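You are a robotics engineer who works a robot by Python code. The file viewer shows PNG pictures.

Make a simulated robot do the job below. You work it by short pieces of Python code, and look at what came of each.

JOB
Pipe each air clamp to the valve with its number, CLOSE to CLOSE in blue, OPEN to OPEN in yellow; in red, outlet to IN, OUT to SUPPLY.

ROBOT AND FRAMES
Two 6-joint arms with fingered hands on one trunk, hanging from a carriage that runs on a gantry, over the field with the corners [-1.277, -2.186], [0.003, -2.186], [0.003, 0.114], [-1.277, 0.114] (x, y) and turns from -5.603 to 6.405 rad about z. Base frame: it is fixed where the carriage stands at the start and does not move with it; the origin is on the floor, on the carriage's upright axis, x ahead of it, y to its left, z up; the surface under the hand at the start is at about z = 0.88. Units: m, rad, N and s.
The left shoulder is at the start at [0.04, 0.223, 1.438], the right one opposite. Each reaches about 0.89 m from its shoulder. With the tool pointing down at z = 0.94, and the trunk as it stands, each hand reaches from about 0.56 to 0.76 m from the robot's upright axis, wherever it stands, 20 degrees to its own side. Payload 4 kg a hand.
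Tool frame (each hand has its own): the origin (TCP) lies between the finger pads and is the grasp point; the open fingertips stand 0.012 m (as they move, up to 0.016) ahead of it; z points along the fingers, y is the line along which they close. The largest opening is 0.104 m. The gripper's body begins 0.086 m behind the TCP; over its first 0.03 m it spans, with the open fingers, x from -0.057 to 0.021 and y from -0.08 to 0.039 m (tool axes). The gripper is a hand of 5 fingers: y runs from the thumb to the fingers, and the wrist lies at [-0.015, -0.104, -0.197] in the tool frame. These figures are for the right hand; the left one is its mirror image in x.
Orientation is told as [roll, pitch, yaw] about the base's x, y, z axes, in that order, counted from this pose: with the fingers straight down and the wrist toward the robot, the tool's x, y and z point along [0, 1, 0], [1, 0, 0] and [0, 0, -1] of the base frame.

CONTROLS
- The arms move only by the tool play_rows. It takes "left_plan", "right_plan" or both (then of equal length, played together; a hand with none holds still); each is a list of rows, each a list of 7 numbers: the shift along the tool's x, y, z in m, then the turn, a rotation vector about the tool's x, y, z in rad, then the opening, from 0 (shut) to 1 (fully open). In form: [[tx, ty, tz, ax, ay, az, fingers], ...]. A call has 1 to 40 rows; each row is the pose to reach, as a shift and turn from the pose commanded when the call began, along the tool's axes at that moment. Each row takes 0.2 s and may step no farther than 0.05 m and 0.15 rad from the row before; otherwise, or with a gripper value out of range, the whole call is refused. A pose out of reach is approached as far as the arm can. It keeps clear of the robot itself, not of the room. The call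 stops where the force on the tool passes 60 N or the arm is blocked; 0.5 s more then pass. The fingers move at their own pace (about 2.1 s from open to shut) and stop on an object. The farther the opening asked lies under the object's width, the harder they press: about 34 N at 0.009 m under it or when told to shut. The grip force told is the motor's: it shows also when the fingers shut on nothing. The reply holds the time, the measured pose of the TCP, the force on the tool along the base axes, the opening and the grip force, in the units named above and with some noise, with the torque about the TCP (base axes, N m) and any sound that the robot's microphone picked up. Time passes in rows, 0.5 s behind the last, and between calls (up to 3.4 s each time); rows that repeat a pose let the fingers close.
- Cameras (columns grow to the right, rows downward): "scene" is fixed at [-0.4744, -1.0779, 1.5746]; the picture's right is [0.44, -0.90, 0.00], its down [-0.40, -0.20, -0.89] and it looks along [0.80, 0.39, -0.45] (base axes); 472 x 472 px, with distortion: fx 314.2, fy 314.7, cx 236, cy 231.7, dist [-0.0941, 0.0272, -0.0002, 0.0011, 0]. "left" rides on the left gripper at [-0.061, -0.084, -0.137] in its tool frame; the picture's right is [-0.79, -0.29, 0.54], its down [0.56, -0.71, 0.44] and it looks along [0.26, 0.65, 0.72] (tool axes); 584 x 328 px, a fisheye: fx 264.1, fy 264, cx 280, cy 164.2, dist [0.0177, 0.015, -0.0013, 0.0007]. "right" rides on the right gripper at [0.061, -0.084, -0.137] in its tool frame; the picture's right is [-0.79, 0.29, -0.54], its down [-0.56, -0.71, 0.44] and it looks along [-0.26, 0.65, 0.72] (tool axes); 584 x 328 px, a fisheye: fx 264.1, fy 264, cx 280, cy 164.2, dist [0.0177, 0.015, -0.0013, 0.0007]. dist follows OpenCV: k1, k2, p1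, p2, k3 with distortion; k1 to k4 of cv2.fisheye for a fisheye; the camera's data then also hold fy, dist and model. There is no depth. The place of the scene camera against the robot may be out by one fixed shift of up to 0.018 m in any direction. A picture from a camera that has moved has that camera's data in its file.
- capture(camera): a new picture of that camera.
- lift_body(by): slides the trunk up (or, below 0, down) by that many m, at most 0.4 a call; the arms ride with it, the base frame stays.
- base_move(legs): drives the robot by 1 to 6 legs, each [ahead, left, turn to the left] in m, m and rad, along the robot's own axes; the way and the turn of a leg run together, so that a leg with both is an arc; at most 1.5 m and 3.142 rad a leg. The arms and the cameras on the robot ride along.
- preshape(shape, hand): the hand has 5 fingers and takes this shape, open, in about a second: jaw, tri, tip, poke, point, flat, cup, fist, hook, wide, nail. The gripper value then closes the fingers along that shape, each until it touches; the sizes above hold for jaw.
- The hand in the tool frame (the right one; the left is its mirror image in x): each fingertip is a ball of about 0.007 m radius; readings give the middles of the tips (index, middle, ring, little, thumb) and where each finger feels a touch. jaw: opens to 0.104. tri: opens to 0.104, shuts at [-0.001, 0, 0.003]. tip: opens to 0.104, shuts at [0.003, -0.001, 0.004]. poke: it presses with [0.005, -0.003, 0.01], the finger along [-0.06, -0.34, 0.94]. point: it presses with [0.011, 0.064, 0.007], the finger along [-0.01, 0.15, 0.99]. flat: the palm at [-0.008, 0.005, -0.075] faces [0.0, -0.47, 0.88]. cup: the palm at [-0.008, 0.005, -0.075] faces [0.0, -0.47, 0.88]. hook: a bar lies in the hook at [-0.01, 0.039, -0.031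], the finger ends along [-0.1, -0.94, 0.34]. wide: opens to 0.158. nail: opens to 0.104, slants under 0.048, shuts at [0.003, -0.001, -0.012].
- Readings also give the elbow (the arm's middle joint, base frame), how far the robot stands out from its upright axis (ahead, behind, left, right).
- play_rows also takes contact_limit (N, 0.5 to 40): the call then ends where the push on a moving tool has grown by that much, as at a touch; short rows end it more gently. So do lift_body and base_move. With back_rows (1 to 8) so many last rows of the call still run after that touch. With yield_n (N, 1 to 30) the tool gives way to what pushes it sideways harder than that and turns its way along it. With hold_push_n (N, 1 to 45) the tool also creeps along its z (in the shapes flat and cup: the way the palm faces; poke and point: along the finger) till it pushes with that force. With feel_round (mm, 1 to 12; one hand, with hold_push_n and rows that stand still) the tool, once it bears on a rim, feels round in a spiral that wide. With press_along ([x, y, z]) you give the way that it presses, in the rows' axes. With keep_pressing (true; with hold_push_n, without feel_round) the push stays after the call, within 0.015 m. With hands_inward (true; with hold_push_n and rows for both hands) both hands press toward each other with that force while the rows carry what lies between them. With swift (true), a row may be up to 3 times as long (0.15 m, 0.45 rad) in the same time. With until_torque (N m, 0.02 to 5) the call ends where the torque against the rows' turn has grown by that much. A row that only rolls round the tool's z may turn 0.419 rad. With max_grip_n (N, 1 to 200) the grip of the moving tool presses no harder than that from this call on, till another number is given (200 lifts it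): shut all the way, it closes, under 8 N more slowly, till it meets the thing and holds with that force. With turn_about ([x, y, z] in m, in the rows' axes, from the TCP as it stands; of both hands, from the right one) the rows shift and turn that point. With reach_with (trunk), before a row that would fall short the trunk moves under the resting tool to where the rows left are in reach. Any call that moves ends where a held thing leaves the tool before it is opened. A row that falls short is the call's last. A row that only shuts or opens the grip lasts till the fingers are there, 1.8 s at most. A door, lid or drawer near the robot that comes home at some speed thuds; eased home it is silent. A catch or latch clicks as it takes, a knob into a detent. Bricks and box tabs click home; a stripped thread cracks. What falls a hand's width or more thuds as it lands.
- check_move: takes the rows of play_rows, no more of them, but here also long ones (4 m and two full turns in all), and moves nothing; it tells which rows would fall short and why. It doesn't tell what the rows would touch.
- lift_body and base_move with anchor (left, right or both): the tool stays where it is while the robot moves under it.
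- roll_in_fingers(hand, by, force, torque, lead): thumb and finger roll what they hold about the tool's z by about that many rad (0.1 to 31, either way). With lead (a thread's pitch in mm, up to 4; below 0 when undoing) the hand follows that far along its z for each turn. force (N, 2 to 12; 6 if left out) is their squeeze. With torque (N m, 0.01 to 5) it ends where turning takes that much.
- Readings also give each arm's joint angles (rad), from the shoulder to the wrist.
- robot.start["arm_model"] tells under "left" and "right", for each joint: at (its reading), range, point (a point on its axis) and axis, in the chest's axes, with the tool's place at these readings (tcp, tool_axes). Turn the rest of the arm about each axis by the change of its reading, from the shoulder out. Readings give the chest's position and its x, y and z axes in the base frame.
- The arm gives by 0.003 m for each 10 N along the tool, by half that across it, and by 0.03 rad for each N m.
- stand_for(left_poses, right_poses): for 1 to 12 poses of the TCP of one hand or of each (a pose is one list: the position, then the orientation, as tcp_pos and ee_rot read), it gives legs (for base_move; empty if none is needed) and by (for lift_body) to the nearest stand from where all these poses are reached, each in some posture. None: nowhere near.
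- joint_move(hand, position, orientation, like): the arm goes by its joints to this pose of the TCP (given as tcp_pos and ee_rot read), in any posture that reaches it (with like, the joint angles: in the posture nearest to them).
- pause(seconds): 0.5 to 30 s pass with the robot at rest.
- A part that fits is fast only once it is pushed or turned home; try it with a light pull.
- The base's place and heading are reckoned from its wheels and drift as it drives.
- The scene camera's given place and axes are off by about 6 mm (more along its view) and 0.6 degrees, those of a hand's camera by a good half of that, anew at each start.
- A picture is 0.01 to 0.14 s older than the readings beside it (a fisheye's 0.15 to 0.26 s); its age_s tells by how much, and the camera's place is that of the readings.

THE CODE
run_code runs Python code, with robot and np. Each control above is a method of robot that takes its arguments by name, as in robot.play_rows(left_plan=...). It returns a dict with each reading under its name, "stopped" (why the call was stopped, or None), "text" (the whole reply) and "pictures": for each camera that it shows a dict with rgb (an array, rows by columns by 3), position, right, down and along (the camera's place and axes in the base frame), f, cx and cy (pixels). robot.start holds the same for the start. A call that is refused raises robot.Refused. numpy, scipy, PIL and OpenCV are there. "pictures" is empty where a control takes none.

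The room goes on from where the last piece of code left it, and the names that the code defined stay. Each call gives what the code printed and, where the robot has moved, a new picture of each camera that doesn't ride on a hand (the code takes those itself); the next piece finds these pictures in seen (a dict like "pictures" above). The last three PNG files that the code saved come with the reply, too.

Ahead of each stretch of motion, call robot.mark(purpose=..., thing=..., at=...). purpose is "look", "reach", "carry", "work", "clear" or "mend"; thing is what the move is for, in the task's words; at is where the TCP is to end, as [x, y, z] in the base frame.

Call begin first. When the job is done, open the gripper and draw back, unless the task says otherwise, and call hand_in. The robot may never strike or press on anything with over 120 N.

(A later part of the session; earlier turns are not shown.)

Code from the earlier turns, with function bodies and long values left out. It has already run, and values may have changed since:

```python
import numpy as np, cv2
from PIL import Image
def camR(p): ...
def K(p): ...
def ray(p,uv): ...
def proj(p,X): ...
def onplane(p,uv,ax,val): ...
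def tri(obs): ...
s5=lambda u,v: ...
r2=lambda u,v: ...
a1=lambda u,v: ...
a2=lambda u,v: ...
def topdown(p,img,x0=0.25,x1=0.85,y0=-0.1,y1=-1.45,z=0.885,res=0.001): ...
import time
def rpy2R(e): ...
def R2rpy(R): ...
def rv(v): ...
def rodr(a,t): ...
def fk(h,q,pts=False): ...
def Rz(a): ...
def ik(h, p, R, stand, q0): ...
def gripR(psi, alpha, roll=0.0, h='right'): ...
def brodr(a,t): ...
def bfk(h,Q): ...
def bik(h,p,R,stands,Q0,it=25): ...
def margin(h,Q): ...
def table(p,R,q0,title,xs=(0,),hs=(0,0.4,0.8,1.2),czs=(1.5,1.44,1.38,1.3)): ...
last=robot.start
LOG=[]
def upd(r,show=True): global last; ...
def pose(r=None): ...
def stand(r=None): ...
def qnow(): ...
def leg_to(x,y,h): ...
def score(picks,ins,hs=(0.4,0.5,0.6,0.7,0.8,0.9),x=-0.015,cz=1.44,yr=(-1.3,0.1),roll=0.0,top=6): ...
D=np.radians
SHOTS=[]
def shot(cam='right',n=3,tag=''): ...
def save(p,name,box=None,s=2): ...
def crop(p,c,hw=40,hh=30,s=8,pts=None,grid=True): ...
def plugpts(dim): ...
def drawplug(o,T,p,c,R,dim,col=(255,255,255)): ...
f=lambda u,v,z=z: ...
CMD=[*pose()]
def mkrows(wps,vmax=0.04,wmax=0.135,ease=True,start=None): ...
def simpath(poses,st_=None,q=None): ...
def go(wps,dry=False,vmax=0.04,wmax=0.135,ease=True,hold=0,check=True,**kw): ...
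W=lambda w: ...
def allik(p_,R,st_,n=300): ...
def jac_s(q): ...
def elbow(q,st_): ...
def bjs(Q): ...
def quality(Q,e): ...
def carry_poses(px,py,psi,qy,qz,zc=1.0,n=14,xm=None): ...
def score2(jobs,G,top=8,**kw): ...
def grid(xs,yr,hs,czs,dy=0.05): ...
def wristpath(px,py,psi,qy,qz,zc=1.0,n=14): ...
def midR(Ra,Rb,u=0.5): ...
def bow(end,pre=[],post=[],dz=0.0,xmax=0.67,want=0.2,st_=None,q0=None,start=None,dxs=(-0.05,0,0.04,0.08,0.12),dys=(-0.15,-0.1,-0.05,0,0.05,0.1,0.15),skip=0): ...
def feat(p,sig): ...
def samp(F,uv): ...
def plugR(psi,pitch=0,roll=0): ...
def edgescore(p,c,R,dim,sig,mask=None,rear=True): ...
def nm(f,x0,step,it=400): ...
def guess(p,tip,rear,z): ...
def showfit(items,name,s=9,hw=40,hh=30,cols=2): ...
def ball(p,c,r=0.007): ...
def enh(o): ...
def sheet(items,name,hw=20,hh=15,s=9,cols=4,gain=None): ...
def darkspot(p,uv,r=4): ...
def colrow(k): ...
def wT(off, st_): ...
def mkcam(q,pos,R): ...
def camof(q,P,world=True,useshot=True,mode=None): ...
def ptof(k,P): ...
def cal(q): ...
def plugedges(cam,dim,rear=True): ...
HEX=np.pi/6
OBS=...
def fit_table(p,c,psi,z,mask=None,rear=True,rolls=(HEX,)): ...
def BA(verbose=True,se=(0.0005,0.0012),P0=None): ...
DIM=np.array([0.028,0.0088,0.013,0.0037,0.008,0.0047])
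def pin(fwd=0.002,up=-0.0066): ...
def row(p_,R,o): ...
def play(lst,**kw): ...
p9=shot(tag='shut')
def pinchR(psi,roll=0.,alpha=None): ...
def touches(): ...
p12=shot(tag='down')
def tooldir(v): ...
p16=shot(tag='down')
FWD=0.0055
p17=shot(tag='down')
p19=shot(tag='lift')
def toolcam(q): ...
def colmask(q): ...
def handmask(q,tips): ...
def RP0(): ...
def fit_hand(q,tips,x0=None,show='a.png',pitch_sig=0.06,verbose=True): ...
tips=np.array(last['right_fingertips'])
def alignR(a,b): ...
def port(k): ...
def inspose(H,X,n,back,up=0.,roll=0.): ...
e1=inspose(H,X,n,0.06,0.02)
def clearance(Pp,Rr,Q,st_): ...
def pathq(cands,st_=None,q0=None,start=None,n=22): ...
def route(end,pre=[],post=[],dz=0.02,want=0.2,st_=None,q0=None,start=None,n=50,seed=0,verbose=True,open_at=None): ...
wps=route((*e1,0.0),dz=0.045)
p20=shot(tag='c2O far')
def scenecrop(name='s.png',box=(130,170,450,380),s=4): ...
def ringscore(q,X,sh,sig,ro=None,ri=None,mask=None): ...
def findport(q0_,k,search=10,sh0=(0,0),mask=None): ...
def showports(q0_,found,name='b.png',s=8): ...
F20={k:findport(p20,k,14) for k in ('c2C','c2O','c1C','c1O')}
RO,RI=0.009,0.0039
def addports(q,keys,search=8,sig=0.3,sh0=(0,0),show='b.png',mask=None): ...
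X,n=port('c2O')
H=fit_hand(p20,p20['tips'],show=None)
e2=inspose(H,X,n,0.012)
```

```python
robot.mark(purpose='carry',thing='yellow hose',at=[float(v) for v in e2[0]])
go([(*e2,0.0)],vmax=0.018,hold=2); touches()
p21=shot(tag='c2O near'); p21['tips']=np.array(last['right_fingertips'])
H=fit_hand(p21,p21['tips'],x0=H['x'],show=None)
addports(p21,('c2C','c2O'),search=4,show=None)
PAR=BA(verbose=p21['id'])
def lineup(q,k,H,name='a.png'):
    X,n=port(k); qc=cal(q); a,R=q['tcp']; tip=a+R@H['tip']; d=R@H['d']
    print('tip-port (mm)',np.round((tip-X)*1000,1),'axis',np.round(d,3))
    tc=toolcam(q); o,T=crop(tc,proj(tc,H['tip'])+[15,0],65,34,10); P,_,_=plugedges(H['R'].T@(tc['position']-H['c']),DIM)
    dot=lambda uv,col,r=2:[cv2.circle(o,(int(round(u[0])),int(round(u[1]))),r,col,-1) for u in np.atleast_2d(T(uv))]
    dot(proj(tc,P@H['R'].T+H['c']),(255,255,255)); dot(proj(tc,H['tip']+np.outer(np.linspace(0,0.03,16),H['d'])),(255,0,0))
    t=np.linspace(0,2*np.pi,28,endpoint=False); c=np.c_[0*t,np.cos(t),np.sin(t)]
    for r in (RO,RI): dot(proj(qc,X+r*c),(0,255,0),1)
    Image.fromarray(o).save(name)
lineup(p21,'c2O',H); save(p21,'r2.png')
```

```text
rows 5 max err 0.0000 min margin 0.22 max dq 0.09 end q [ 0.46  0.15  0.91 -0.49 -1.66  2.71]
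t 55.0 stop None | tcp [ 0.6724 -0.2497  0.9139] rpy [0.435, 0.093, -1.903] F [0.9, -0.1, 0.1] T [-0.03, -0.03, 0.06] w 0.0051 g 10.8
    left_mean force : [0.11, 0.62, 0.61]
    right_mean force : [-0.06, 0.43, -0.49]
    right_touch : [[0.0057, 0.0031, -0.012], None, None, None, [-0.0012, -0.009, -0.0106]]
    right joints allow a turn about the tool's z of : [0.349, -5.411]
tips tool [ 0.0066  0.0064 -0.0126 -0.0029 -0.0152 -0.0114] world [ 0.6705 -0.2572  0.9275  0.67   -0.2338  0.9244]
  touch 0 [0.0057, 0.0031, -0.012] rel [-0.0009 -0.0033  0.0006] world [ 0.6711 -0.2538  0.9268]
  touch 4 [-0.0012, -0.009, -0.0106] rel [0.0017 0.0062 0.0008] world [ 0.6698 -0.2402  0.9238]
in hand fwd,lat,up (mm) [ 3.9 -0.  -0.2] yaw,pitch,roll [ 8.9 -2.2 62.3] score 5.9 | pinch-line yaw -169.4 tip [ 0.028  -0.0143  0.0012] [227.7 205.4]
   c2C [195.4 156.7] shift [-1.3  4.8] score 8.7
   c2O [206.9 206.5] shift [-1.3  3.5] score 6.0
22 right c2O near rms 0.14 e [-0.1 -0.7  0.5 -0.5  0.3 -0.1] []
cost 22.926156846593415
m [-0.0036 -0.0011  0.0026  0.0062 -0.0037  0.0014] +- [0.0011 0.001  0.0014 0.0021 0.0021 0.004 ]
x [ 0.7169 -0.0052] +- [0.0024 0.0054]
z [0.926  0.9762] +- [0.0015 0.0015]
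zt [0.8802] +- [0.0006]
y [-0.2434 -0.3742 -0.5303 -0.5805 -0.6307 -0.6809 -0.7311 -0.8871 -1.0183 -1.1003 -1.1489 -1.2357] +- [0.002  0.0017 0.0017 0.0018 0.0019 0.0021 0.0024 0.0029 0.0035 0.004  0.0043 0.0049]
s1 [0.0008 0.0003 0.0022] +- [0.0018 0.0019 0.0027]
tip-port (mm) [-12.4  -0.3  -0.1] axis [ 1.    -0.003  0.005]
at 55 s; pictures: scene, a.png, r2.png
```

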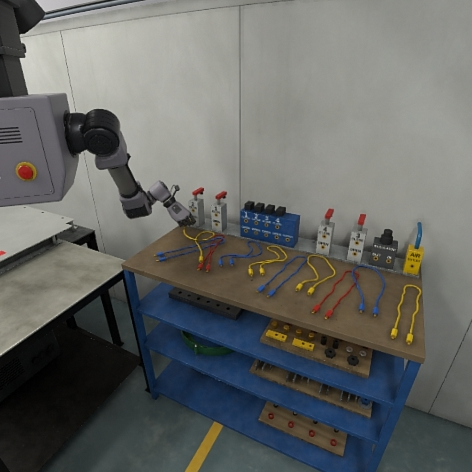

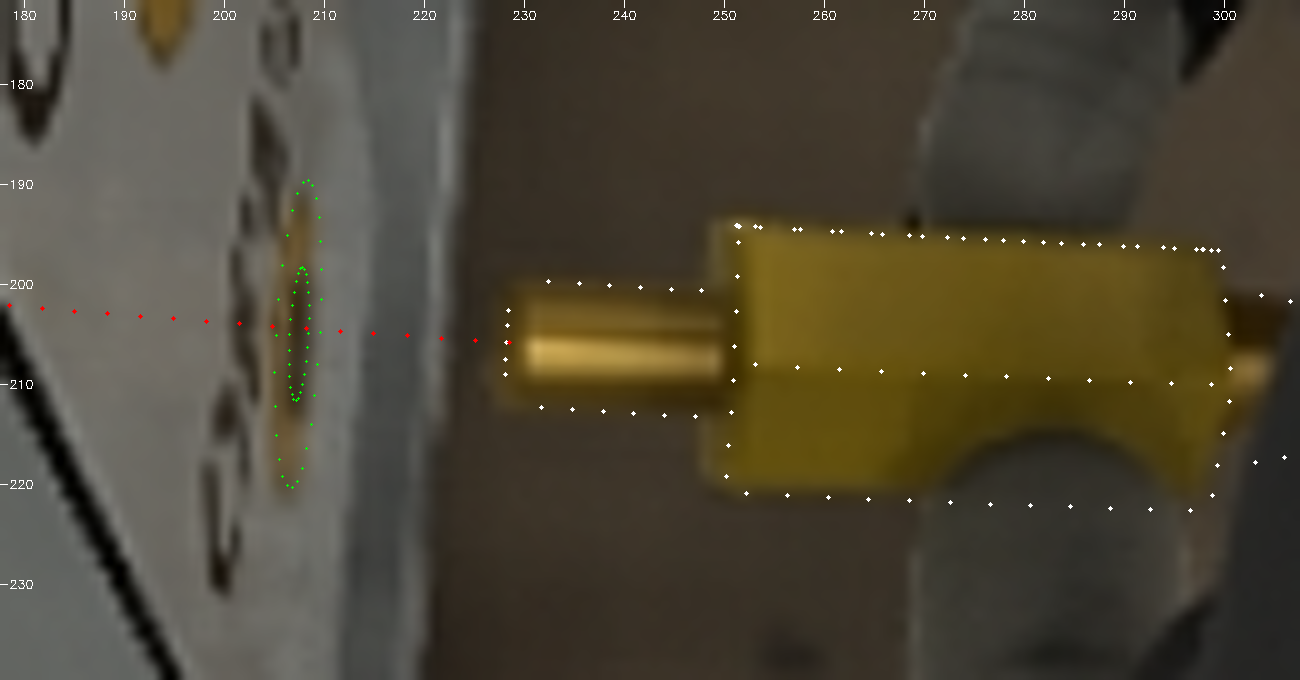

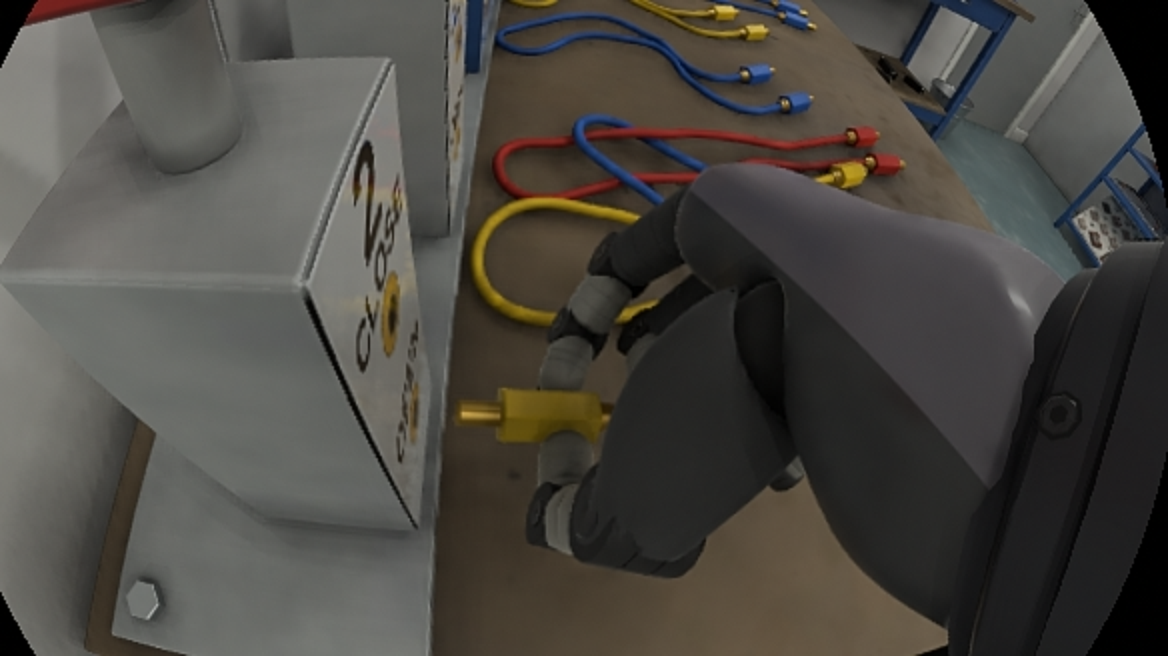

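```python
def aim(q,k,H,uv):
    # where the port lies, pulled onto the ray through its seen centre
    X,n=port(k); qc=cal(q); r=ray(qc,uv); Xs=qc['position']+r*((X-qc['position'])@r); return Xs,n
def depth(Xs,n,H):
    a,R=pose(); v=(a+R@H['tip']-Xs)*1000; print('   tip - port (mm)',np.round(v,1)); return v[0]
Xs,n=aim(p21,'c2O',H,OBS[-1][2]); a,R=pose(); err=Xs-(a+R@H['tip']); print(Xs,err)
lat=err-(err@n)*n; base=CMD[0]+lat; R=CMD[1].copy(); gap=err@n
robot.mark(purpose='work',thing='yellow hose',at=[float(v) for v in base+n*(gap+0.013)])
play([(base+n*s,R,0.0) for s in np.r_[0.003,np.arange(0.007,gap+0.018,0.003)]],contact_limit=6)
depth(Xs,n,H); touches()
p22=shot(tag='push'); save(p22,'r.png',(160,140,340,270),6)
```

```text
[ 0.7138 -0.2444  0.9256] [ 0.0126  0.0012 -0.0003]
t 56.9 stop stopped in row 7 (right hand): the force on the tool changed by as much as was asked; the commanded pose now lies on the row's line, as far along as the tool got | tcp [ 0.6852 -0.248   0.9147] rpy [0.435, 0.093, -1.903] F [-2.1, -0.5, -0.4] T [0.03, -0.01, 0.0] w 0.0057 g 21.5
    right_touch : [[0.0057, 0.0037, -0.0124], None, None, None, [-0.002, -0.0091, -0.0124]]
    right joints allow a turn about the tool's z of : [0.349, -5.411]
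    stopped in row 7 (right hand) : the force on the tool changed by as much as was asked; the commanded pose now lies on the row's line, as far along as the tool got
   tip - port (mm) [0.2 0.5 1.1]
tips tool [ 0.0066  0.0064 -0.0126 -0.0043 -0.0145 -0.0138] world [ 0.6833 -0.2555  0.9283  0.6804 -0.2321  0.9267]
  touch 0 [0.0057, 0.0037, -0.0124] rel [-0.0009 -0.0027  0.0002] world [ 0.6835 -0.2527  0.9279]
  touch 4 [-0.002, -0.0091, -0.0124] rel [0.0023 0.0054 0.0014] world [ 0.6812 -0.2381  0.9259]
at 57 s; pictures: scene, r.png
```

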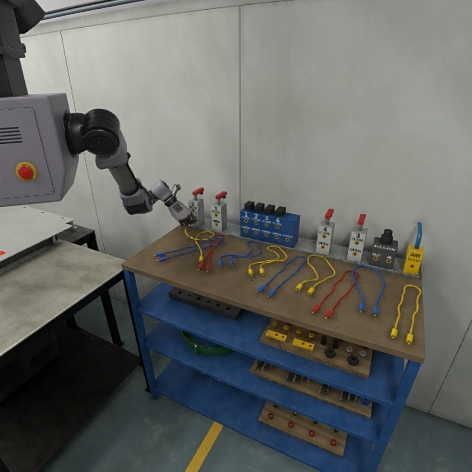

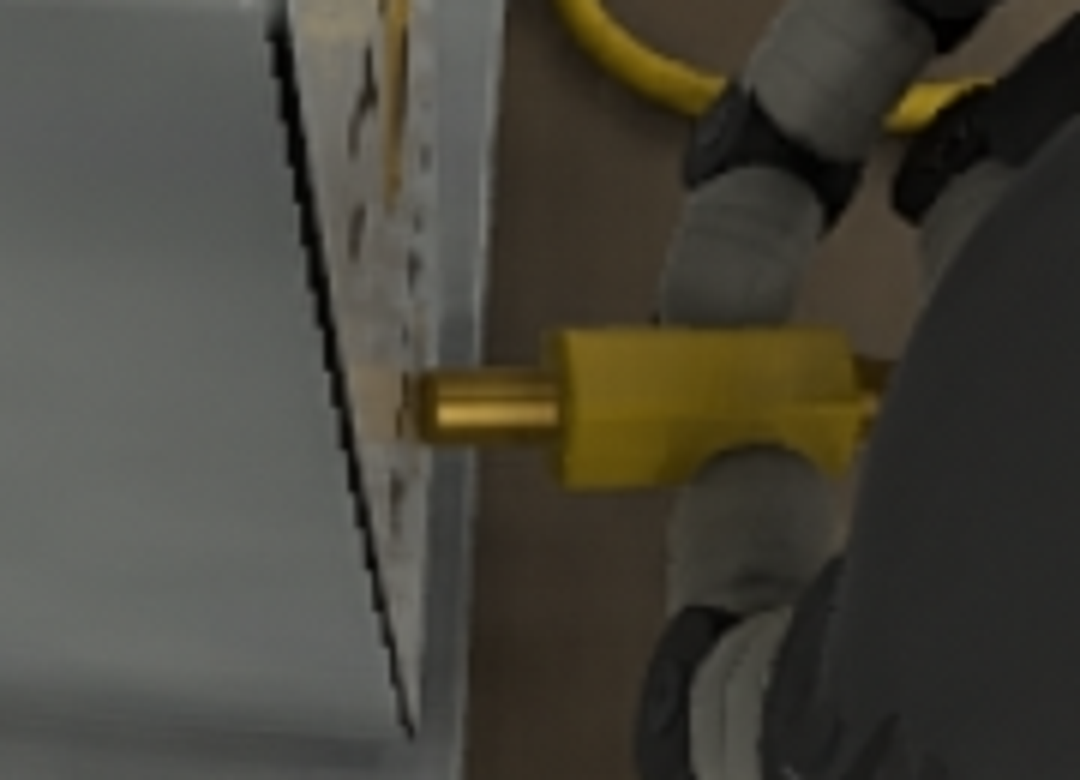

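```python
a=CMD[0].copy(); R=CMD[1].copy()
r=play([(a,R,0.0)]*2,hold_push_n=10,feel_round=3,press_along=tooldir(n))
print(r['text'][-500:]); depth(Xs,n,H); touches()
p23=shot(tag='feel'); save(p23,'r.png',(160,140,340,270),6)
```

```text
t 71.3 stop stopped in row 2 (right hand): it sank and bears again, or is held from two sides; the commanded pose is now the measured one | tcp [ 0.693  -0.2449  0.9112] rpy [0.508, 0.122, -1.847] F [-3.8, 0.6, -0.3] T [-0.03, -0.06, 0.06] w 0.0037 g 25.2
    left_mean force : [0.05, -0.07, 0.05]
    right_mean force : [-5.92, -0.65, -0.33]
    right_touch : [[0.0038, 0.004, -0.0127], None, None, None, [-0.0054, -0.0077, -0.0149]]
    right joints allow a turn about the tool's z of : [0.349, -2.269]
    the right tool went since the first touch : [0.0073, 0.0018, -0.0023]
    stopped in row 2 (right hand) : it sank and bears again, or is held from two sides; the commanded pose is now the measured one
urn about the tool's z of: [0.349, -2.269]
the right tool went since the first touch: [0.0073, 0.0018, -0.0023]
trunk travel left (down, up): [-0.611, 0.189]
robot x, y, heading: [-0.0156, -0.1967, 0.706]
stands out: [0.668, 0.094, 0.488, 0.527]
chest position: [-0.0162, -0.199, 1.4387]
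chest axes: [[0.7621, 0.6474, -0.0005], [-0.6474, 0.7621, 0.0004], [0.0006, 0.0, 1.0]]
stopped in row 2 (right hand): it sank and bears again, or is held from two sides; the commanded pose is now the measured one
   tip - port (mm) [ 6.7  4.9 -0.2]
tips tool [ 0.0064  0.0056 -0.0133 -0.0077 -0.011  -0.0136] world [ 0.6902 -0.2517  0.9251  0.6829 -0.2317  0.9206]
  touch 0 [0.0038, 0.004, -0.0127] rel [-0.0026 -0.0016  0.0006] world [ 0.6887 -0.2495  0.9236]
  touch 4 [-0.0054, -0.0077, -0.0149] rel [ 0.0023  0.0033 -0.0013] world [ 0.6832 -0.2355  0.9225]
at 72 s; pictures: scene, r.png
```

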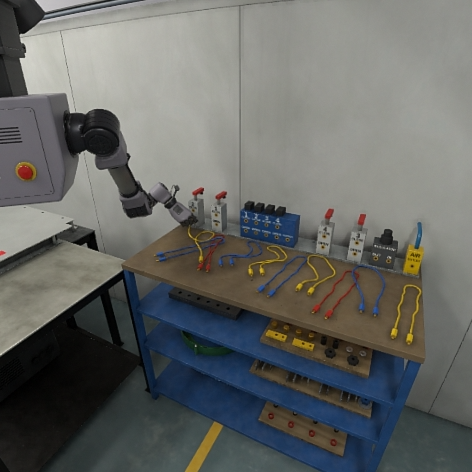

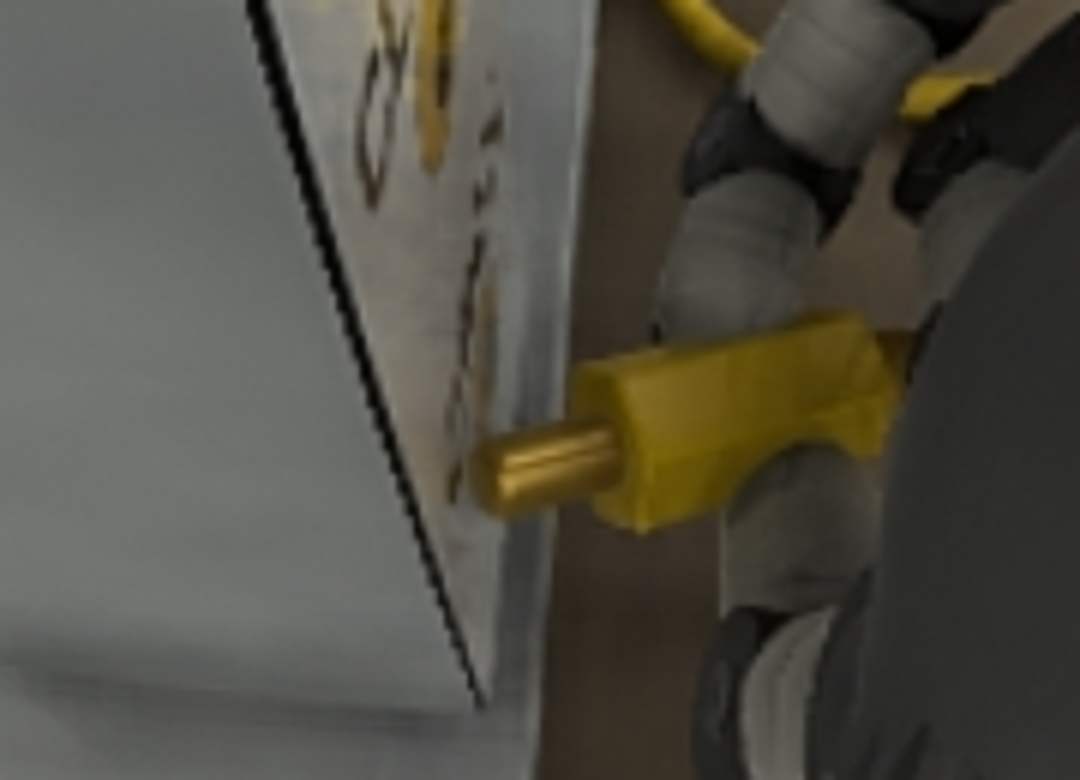

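```python
a=CMD[0].copy(); R=CMD[1].copy()
robot.mark(purpose='mend',thing='yellow hose',at=[float(v) for v in a-0.028*n])
go([(a-0.028*n+[0,0,0.004],R,0.0)],vmax=0.008,hold=1,max_grip_n=10); touches()
p24=shot(tag='back'); p24['tips']=np.array(last['right_fingertips']); save(p24,'r.png',(140,130,340,270),6)
H=fit_hand(p24,p24['tips'],x0=[0.004,0,0,D(20),D(8),1.1],pitch_sig=0.5)
```

```text
rows 6 max err 0.0000 min margin 0.26 max dq 0.04 end q [ 0.38  0.13  1.03 -0.55 -1.61  2.73]
t 73.5 stop None | tcp [ 0.6661 -0.246   0.9166] rpy [0.507, 0.121, -1.845] F [1.0, 0.3, -0.2] T [0.03, -0.01, -0.01] w 0.005 g 4.0
    right_touch : [[0.0051, 0.0043, -0.0109], None, None, None, [-0.0002, -0.0105, -0.0119]]
    right joints allow a turn about the tool's z of : [0.349, -2.443]
tips tool [ 0.0071  0.0082 -0.0111 -0.002  -0.0148 -0.0122] world [ 0.6643 -0.2556  0.9287  0.6624 -0.2309  0.928 ]
  touch 0 [0.0051, 0.0043, -0.0109] rel [-0.002  -0.0039  0.0002] world [ 0.6637 -0.2513  0.928 ]
  touch 4 [-0.0002, -0.0105, -0.0119] rel [0.0018 0.0043 0.0003] world [ 0.6629 -0.2356  0.9281]
in hand fwd,lat,up (mm) [ 8.4 -1.2  0. ] yaw,pitch,roll [19.9  3.4 76.2] score 2.8 | pinch-line yaw -169.3 tip [ 0.0314 -0.0199 -0.0006] [220.8 209.5]
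at 74 s; pictures: scene, r.png, a.png
```

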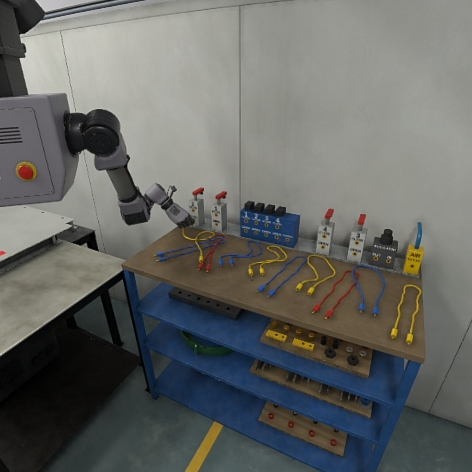

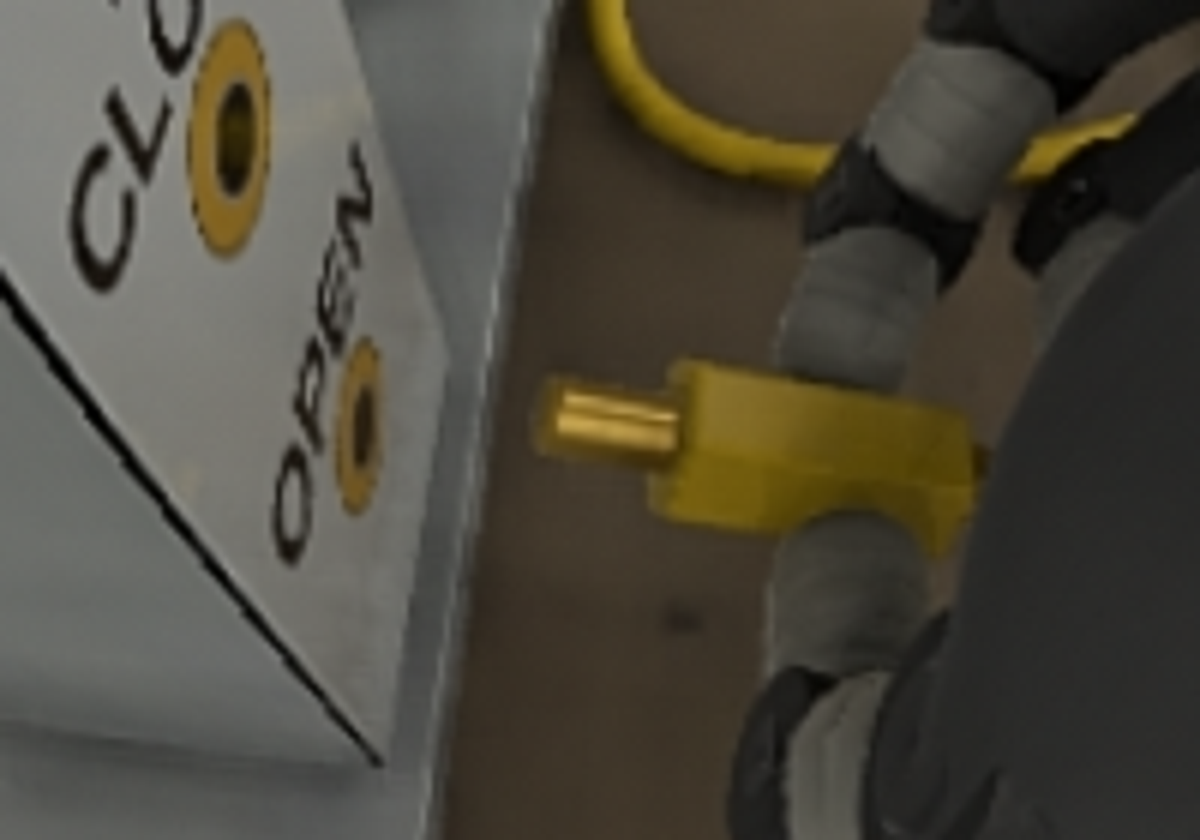

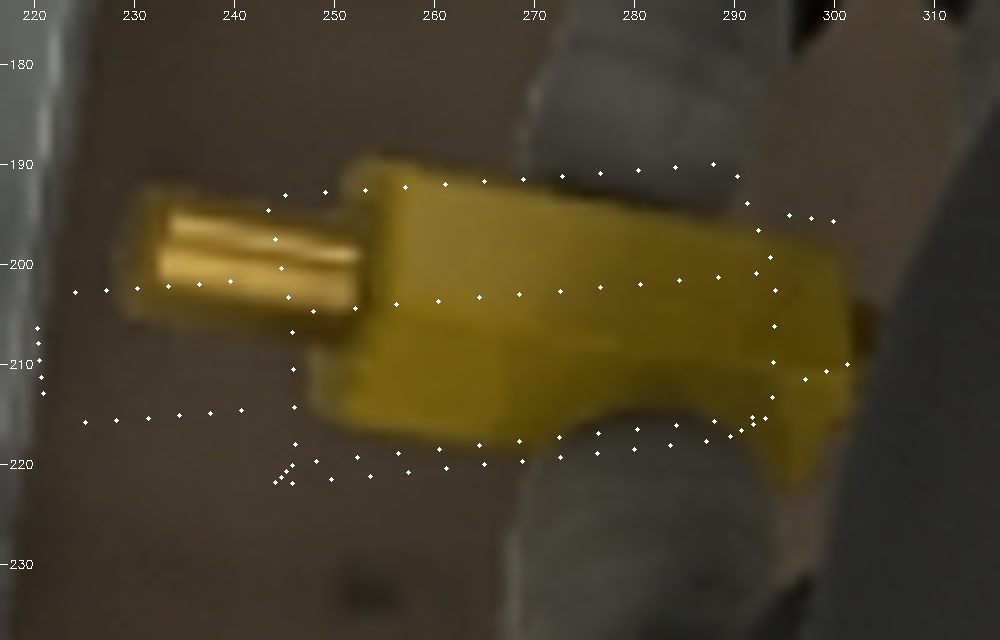

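```python
SS=6
def render_cov(cam,c,R,dim,box,sig=0.55):
    L,Rc,sl,sr,fl,fr=dim[:6]; x0,y0,x1,y1=box; Wd,Ht=x1-x0,y1-y0; lab=np.zeros((Ht*SS,Wd*SS),np.uint8); cp=R.T@(cam['position']-c)
    a=np.arange(7)*np.pi/3; hexv=lambda x:np.c_[np.full(7,x),Rc*np.cos(a),Rc*np.sin(a)]
    a0=np.arctan2(cp[2],cp[1]); nb=8; b=a0+np.arcsin(np.linspace(-1,1,nb+1))*0.985; full=a0+np.linspace(0,2*np.pi,20,endpoint=False); ring=lambda x,r,t:np.c_[np.full(len(t),x),r*np.cos(t),r*np.sin(t)]
    ch=0.0011; xs=L/2+sl
    G=[hexv(L/2),hexv(-L/2),ring(L/2,sr,b),ring(xs-ch,sr,b),ring(xs-ch,sr,full),ring(xs,sr-ch,full),ring(-L/2,fr*1.15,full),ring(-L/2-fl,fr*0.85,full),ring(L/2,sr,full)]
    uv=proj(cam,np.concatenate(G)@R.T+c); uv=np.round(((uv-[x0,y0]+.5)*SS-.5)*16).astype(np.int32); sp=np.cumsum([0]+[len(g) for g in G]); U=[uv[sp[i]:sp[i+1]] for i in range(len(G))]
    fill=lambda P,l:cv2.fillConvexPoly(lab,cv2.convexHull(np.array(P,np.int32)),int(l),8,4)
    def body():
        nmv=(G[0][:-1]+G[0][1:])/2; nmv[:,0]=0
        for i in range(6):
            if nmv[i]@(cp-nmv[i])>0: fill([U[0][i],U[0][i+1],U[1][i+1],U[1][i]],1+i)
        if cp[0]>L/2: fill(U[0],7)
        if cp[0]<-L/2: fill(U[1],7)
    def stem():
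        fill(np.r_[U[4],U[5]],8); fill(np.r_[U[8],U[4]],9)
        if cp[0]>xs-ch: fill(np.r_[U[4],U[5]],8)
        for i in range(nb): fill([U[2][i],U[2][i+1],U[3][i+1],U[3][i]],9+i)
    fer=lambda:fill(np.r_[U[6],U[7]],17)
    for f in ((fer,body,stem) if cp[0]>L/2 else (stem,body,fer) if cp[0]<-L/2 else (stem,fer,body)): f()
    pix=(np.arange(Ht*SS)//SS)[:,None]*Wd+(np.arange(Wd*SS)//SS)[None]
    cov=np.bincount((pix*18+lab).ravel(),minlength=Ht*Wd*18).reshape(Ht,Wd,18).astype(np.float32)/SS**2
    return np.dstack([cv2.GaussianBlur(np.ascontiguousarray(cov[...,k:k+3]),(5,5),sig) for k in range(0,18,3)])
def render_fit(cam,un,x0,step,mask,prior=None,iters=8,show=None,rounds=2):
    x=np.array(x0,float); step=np.array(step,float)
    for rd in range(rounds):
        c,R,dim=un(x); ends=proj(cam,[c+R[:,0]*0.029,c-R[:,0]*0.022]); pad=int(0.012*264/np.linalg.norm(c-cam['position']))+3
        box=[int(max(0,ends[:,0].min()-pad)),int(max(0,ends[:,1].min()-pad)),int(min(584,ends[:,0].max()+pad)),int(min(328,ends[:,1].max()+pad))]
        im=np.ascontiguousarray(cam['rgb'][box[1]:box[3],box[0]:box[2]]); cov=render_cov(cam,c,R,dim,box); sil=(cov[...,0]<0.5).astype(np.uint8)
        dist=cv2.distanceTransform(1-sil,cv2.DIST_L2,3); mg=3.0 if rd<rounds-1 else 2.3
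        bg=cv2.inpaint(im,(dist<=mg).astype(np.uint8),2,cv2.INPAINT_NS).astype(np.float32)
        sel=(dist<=mg)&(mask[box[1]:box[3],box[0]:box[2]]>0.5); yy,xx=np.nonzero(sel); ax=ends[0]-ends[1]; t=((np.c_[xx+box[0],yy+box[1]]-ends.mean(0))@ax)/(ax@ax)*2
        tr_=lambda v:v@np.array([[0.45,0.5,-0.3],[0.5,-0.5,-0.35],[0.25,0,0.75]],np.float32)
        I=tr_(im[sel].astype(np.float32)); B=tr_(bg[sel]); wts=np.ones(len(I))
        def res(x,img=False):
            cv_=render_cov(cam,*un(x),box)[sel]; A=np.c_[cv_[:,1:],cv_[:,1:7]*t[:,None],cv_[:,1:7]*t[:,None]**2,cv_[:,9:17]*(t[:,None]-0.7)*3]; Y=I-cv_[:,:1]*B; mu=np.median(I[cv_[:,1:7].sum(1)>0.9],0)
            Y=Y-(1-cv_[:,:1])*mu; Aw=A*wts[:,None]; co=np.linalg.solve(Aw.T@Aw+0.15*np.eye(A.shape[1]),Aw.T@(Y*wts[:,None])); r=Y-A@co
            if img: return r
            r=np.r_[(r*wts[:,None]).ravel(),(np.sqrt(0.15)*co).ravel()]/12.0
            return np.r_[r,prior(x)] if prior else r
        for k in range(iters):
            rr=np.linalg.norm(res(x,True),axis=1); wts=1/np.sqrt(1+(rr/max(4,2*np.median(rr)))**2)
            r0=res(x); J=np.array([(res(x+np.eye(len(x))[i]*step[i])-res(x-np.eye(len(x))[i]*step[i]))/2 for i in range(len(x))]).T
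            Hs=J.T@J+1e-4*np.eye(len(x)); du=-np.linalg.solve(Hs,J.T@r0); du*=min(1,6/np.abs(du).max())
            cs=[(np.sum(res(x+f*du*step)**2),f) for f in (0.5,1,2,3)]; cbest,f=min(cs)
            if cbest>=r0@r0: break
            x=x+f*du*step
            if np.abs(f*du).max()<0.08: break
    rr=res(x,True); sd=np.sqrt(np.diag(np.linalg.inv(Hs)))*step
    if show is not None:
        mod=im.astype(np.float32).copy(); mod[sel]=(I-rr)@np.linalg.inv(np.array([[0.45,0.5,-0.3],[0.5,-0.5,-0.35],[0.25,0,0.75]])); mod[~sel]*=0.5; gain=min(2.0,200/np.percentile(im,98))
        show.append(np.hstack([cv2.resize(np.clip(z*gain,0,255).astype(np.uint8),None,fx=6,fy=6,interpolation=cv2.INTER_CUBIC) for z in (im.astype(np.float32),mod)]))
    return x,sd,float(np.sqrt((rr**2).mean()))
def stack(L,name):
    w=max(a.shape[1] for a in L); Image.fromarray(np.vstack([np.pad(a,((0,2),(0,w-a.shape[1]),(0,0))) for a in L])).save(name)
sh=[]; t0=time.time()
for q0_,c_,ps_,cut in [(p17,[0.3924,-0.3793],D(207.2),299),(p16,[0.3924,-0.3793],D(207.2),298),(p12,[0.4296,-0.3626],D(210.8),298),(p9,[0.4535,-0.4152],D(209.5),None)]:
    q=cal(q0_); msk=np.ones((328,584),np.float32)
    if cut: cv2.fillPoly(msk,[np.array([(340,140),(310,180),(302,200),(294,228),(285,240),(285,300),(400,300),(400,140)])],0); cv2.circle(msk,(274,233),17,0,-1); cv2.circle(msk,(284,173),14,0,-1)
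    c_,ps_,ro,s=fit_table(q,np.array(c_),ps_,0.887,mask=msk)
    un=lambda x:(np.r_[x[:2],0.887],plugR(x[2],x[3],x[4]),np.r_[x[5:9],DIM[4:]])
    x,sd,rms=render_fit(q,un,np.r_[c_[:2],ps_,0,ro,DIM[:4]],[0.0002,0.0002,0.008,0.015,0.02,0.0003,0.00015,0.0003,0.00015],msk,show=sh)
    print(x[:2],np.degrees(x[2:5]),x[5:]*1000,'sd',np.degrees(sd[2:5]),sd[5:]*1000,rms)
print(time.time()-t0); stack(sh,'a.png')
```

```text
[ 0.3922 -0.3788] [206.6569  -0.4297  27.7454] [28.289   8.5341 13.3167  3.5382] sd [0.2736 0.5136 0.3001] [0.0599 0.0221 0.1153 0.0604] 5.022623366377217
[ 0.3928 -0.3799] [208.9962   4.2516  28.8669] [28.147   8.5843 13.3588  3.5028] sd [0.248  0.4204 0.3374] [0.5484 0.0249 0.1009 0.0532] 5.235639691591318
[ 0.4283 -0.3627] [208.4655  -0.6246  31.3773] [28.0334  8.6442 13.555   3.5739] sd [0.3868 0.7071 0.3277] [0.1203 0.0259 0.1477 0.0585] 5.116885815208585
[ 0.4537 -0.4161] [208.9665   0.2425  29.355 ] [28.1802  8.533  12.8947  3.7029] sd [0.1386 0.6561 0.3234] [0.053  0.0289 0.1324 0.0667] 4.4559282483686875
12.509050130844116
at 74 s; pictures: a.png
```

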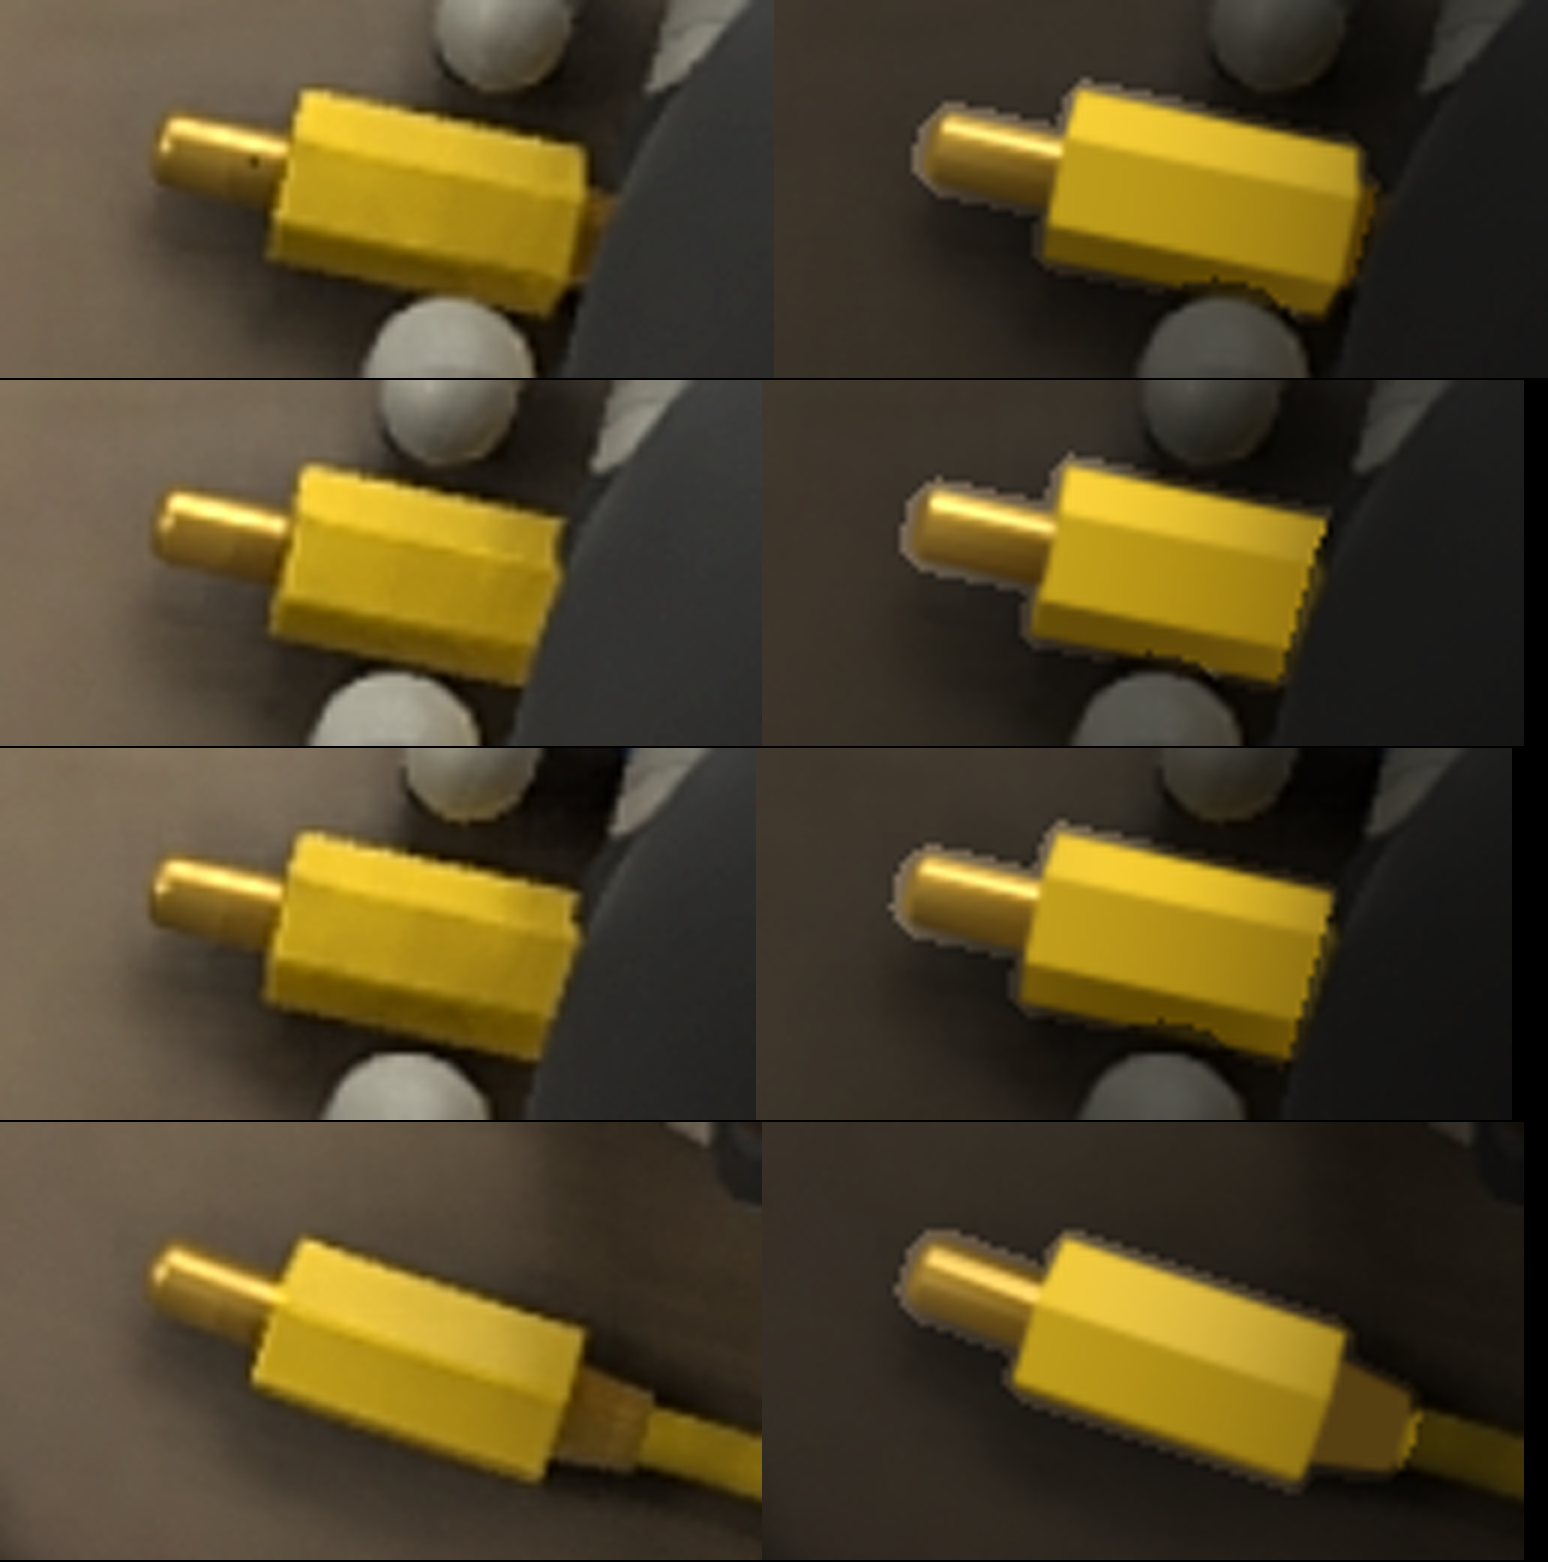

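```python
DIM=np.array([0.0282,0.00855,0.0131,0.00355,0.008,0.0047])
def handmask(q,tips):
    m=np.ones((328,584),np.float32); tc=toolcam(q)
    u=proj(tc,tips[4]); cv2.ellipse(m,(int(round(u[0])),int(round(u[1]))+4),(18,21),0,0,360,0,-1)
    u=proj(tc,tips[0]); cv2.ellipse(m,(int(round(u[0])),int(round(u[1]))-1),(16,16),0,0,360,0,-1)
    cv2.fillPoly(m,[np.array([(340,140),(316,175),(306,198),(299,222),(296,240),(296,300),(400,300),(400,140)])],0)
    return m
def fit_hand(q,tips,x0=None,show='a.png',verbose=True,psig=0.0012,shl=None):
    tc=toolcam(q); m=handmask(q,tips); B=RP0(); mid=(tips[0]+tips[4])/2
    def un(x):
        R=B@plugR(x[3],x[4],0); return mid+B@np.array([0,x[1],x[2]])+R[:,0]*x[0],R@rodr([1,0,0],x[5]),DIM
    def f(x,sig):
        c,R,_=un(x); return -edgescore(tc,c,R,DIM,sig,m)+0.05*((x[1]/0.001)**2+(x[2]/0.001)**2+(x[4]/0.1)**2)
    starts=[np.array([fw,0,0,y0,0,r0]) for fw in (FWD-0.003,FWD,FWD+0.003) for y0 in np.arange(-0.25,0.45,0.07) for r0 in (HEX,HEX+0.35,HEX-0.35)] if x0 is None else [np.array(x0,float)]
    starts=sorted(starts,key=lambda x:f(x,2.0))[:5]; best=None
    for x in starts:
        for sig in (2.0,1.0,0.5): x,s=nm(lambda x:f(x,sig),x,np.array([0.001,0.0007,0.0007,0.04,0.04,0.1])*sig,250)
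        if best is None or s>best[1]: best=(x,s)
    sh=[] if shl is None else shl
    x,sd,rms=render_fit(tc,un,best[0],[0.0002,0.0003,0.0003,0.01,0.015,0.02],m,prior=lambda x:3*x[1:3]/psig,show=sh,rounds=3)
    c,R,_=un(x); tip=c+R[:,0]*(DIM[0]/2+DIM[2])
    if verbose: print('in hand fwd,lat,up',np.round(x[:3]*1000,1),'yaw,pitch,roll',np.round(np.degrees(x[3:]),1),'rms %.1f'%rms,'sd',np.round(np.r_[sd[1:3]*1000,np.degrees(sd[3:5])],2),'tip',tip,np.round(proj(tc,tip),1))
    if show: stack(sh,show)
    return dict(x=x,c=c,R=R,tip=tip,d=R[:,0])
p19['tips']=tips; p22['tips']=np.array([l for l in LOG if abs(l['time']-56.9)<0.05][0]['right_fingertips'])
shl=[]; HH={}
for nm_,q in [('p19',p19),('p20',p20),('p21',p21),('p22',p22),('p24',p24)]:
    HH[nm_]=fit_hand(q,q['tips'],shl=shl); a,R=q['tcp']; print('   ',nm_,'tip-port',np.round((a+R@HH[nm_]['tip']-Xs)*1000,1),'axis',R@HH[nm_]['d'])
```

```text
in hand fwd,lat,up [ 4.9  0.2 -0.4] yaw,pitch,roll [ 8.3  3.3 10.1] rms 5.8 sd [0.08 0.12 0.21 0.35] tip [ 0.0309 -0.0136 -0.0017] [226.6 200.7]
    p19 tip-port [-341.4 -151.2    7.3] axis [-0.8125 -0.5789  0.0682]
in hand fwd,lat,up [ 4.5 -0.4 -0.6] yaw,pitch,roll [14.4  7.9 66.9] rms 4.2 sd [0.11 0.16 0.3  0.42] tip [ 0.0293 -0.0173 -0.0035] [227.6 206.2]
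    p20 tip-port [-59.6   4.6  24.4] axis [0.9791 0.1293 0.1568]
in hand fwd,lat,up [ 4.6 -0.3 -0.3] yaw,pitch,roll [14.3  7.1  5. ] rms 4.6 sd [0.12 0.17 0.32 0.44] tip [ 0.0295 -0.0174 -0.0034] [227.2 206.2]
    p21 tip-port [-12.3   1.4   5.3] axis [0.9819 0.0892 0.1669]
in hand fwd,lat,up [ 4.5 -0.7 -0.9] yaw,pitch,roll [15.5  4.1 68.6] rms 4.2 sd [0.11 0.17 0.24 0.39] tip [ 0.0277 -0.0171 -0.0025] [229.5 208. ]
    p22 tip-port [-0.8  3.5  4.6] axis [0.9871 0.1112 0.1153]
in hand fwd,lat,up [ 3.5  0.1 -1.1] yaw,pitch,roll [ 8.7 12.4  3.8] rms 4.8 sd [0.12 0.18 0.28 0.38] tip [ 0.0305 -0.0135 -0.0052] [229.7 198.9]
    p24 tip-port [-21.5   2.5  11.8] axis [0.9428 0.039  0.3311]
at 74 s; pictures: a.png
```

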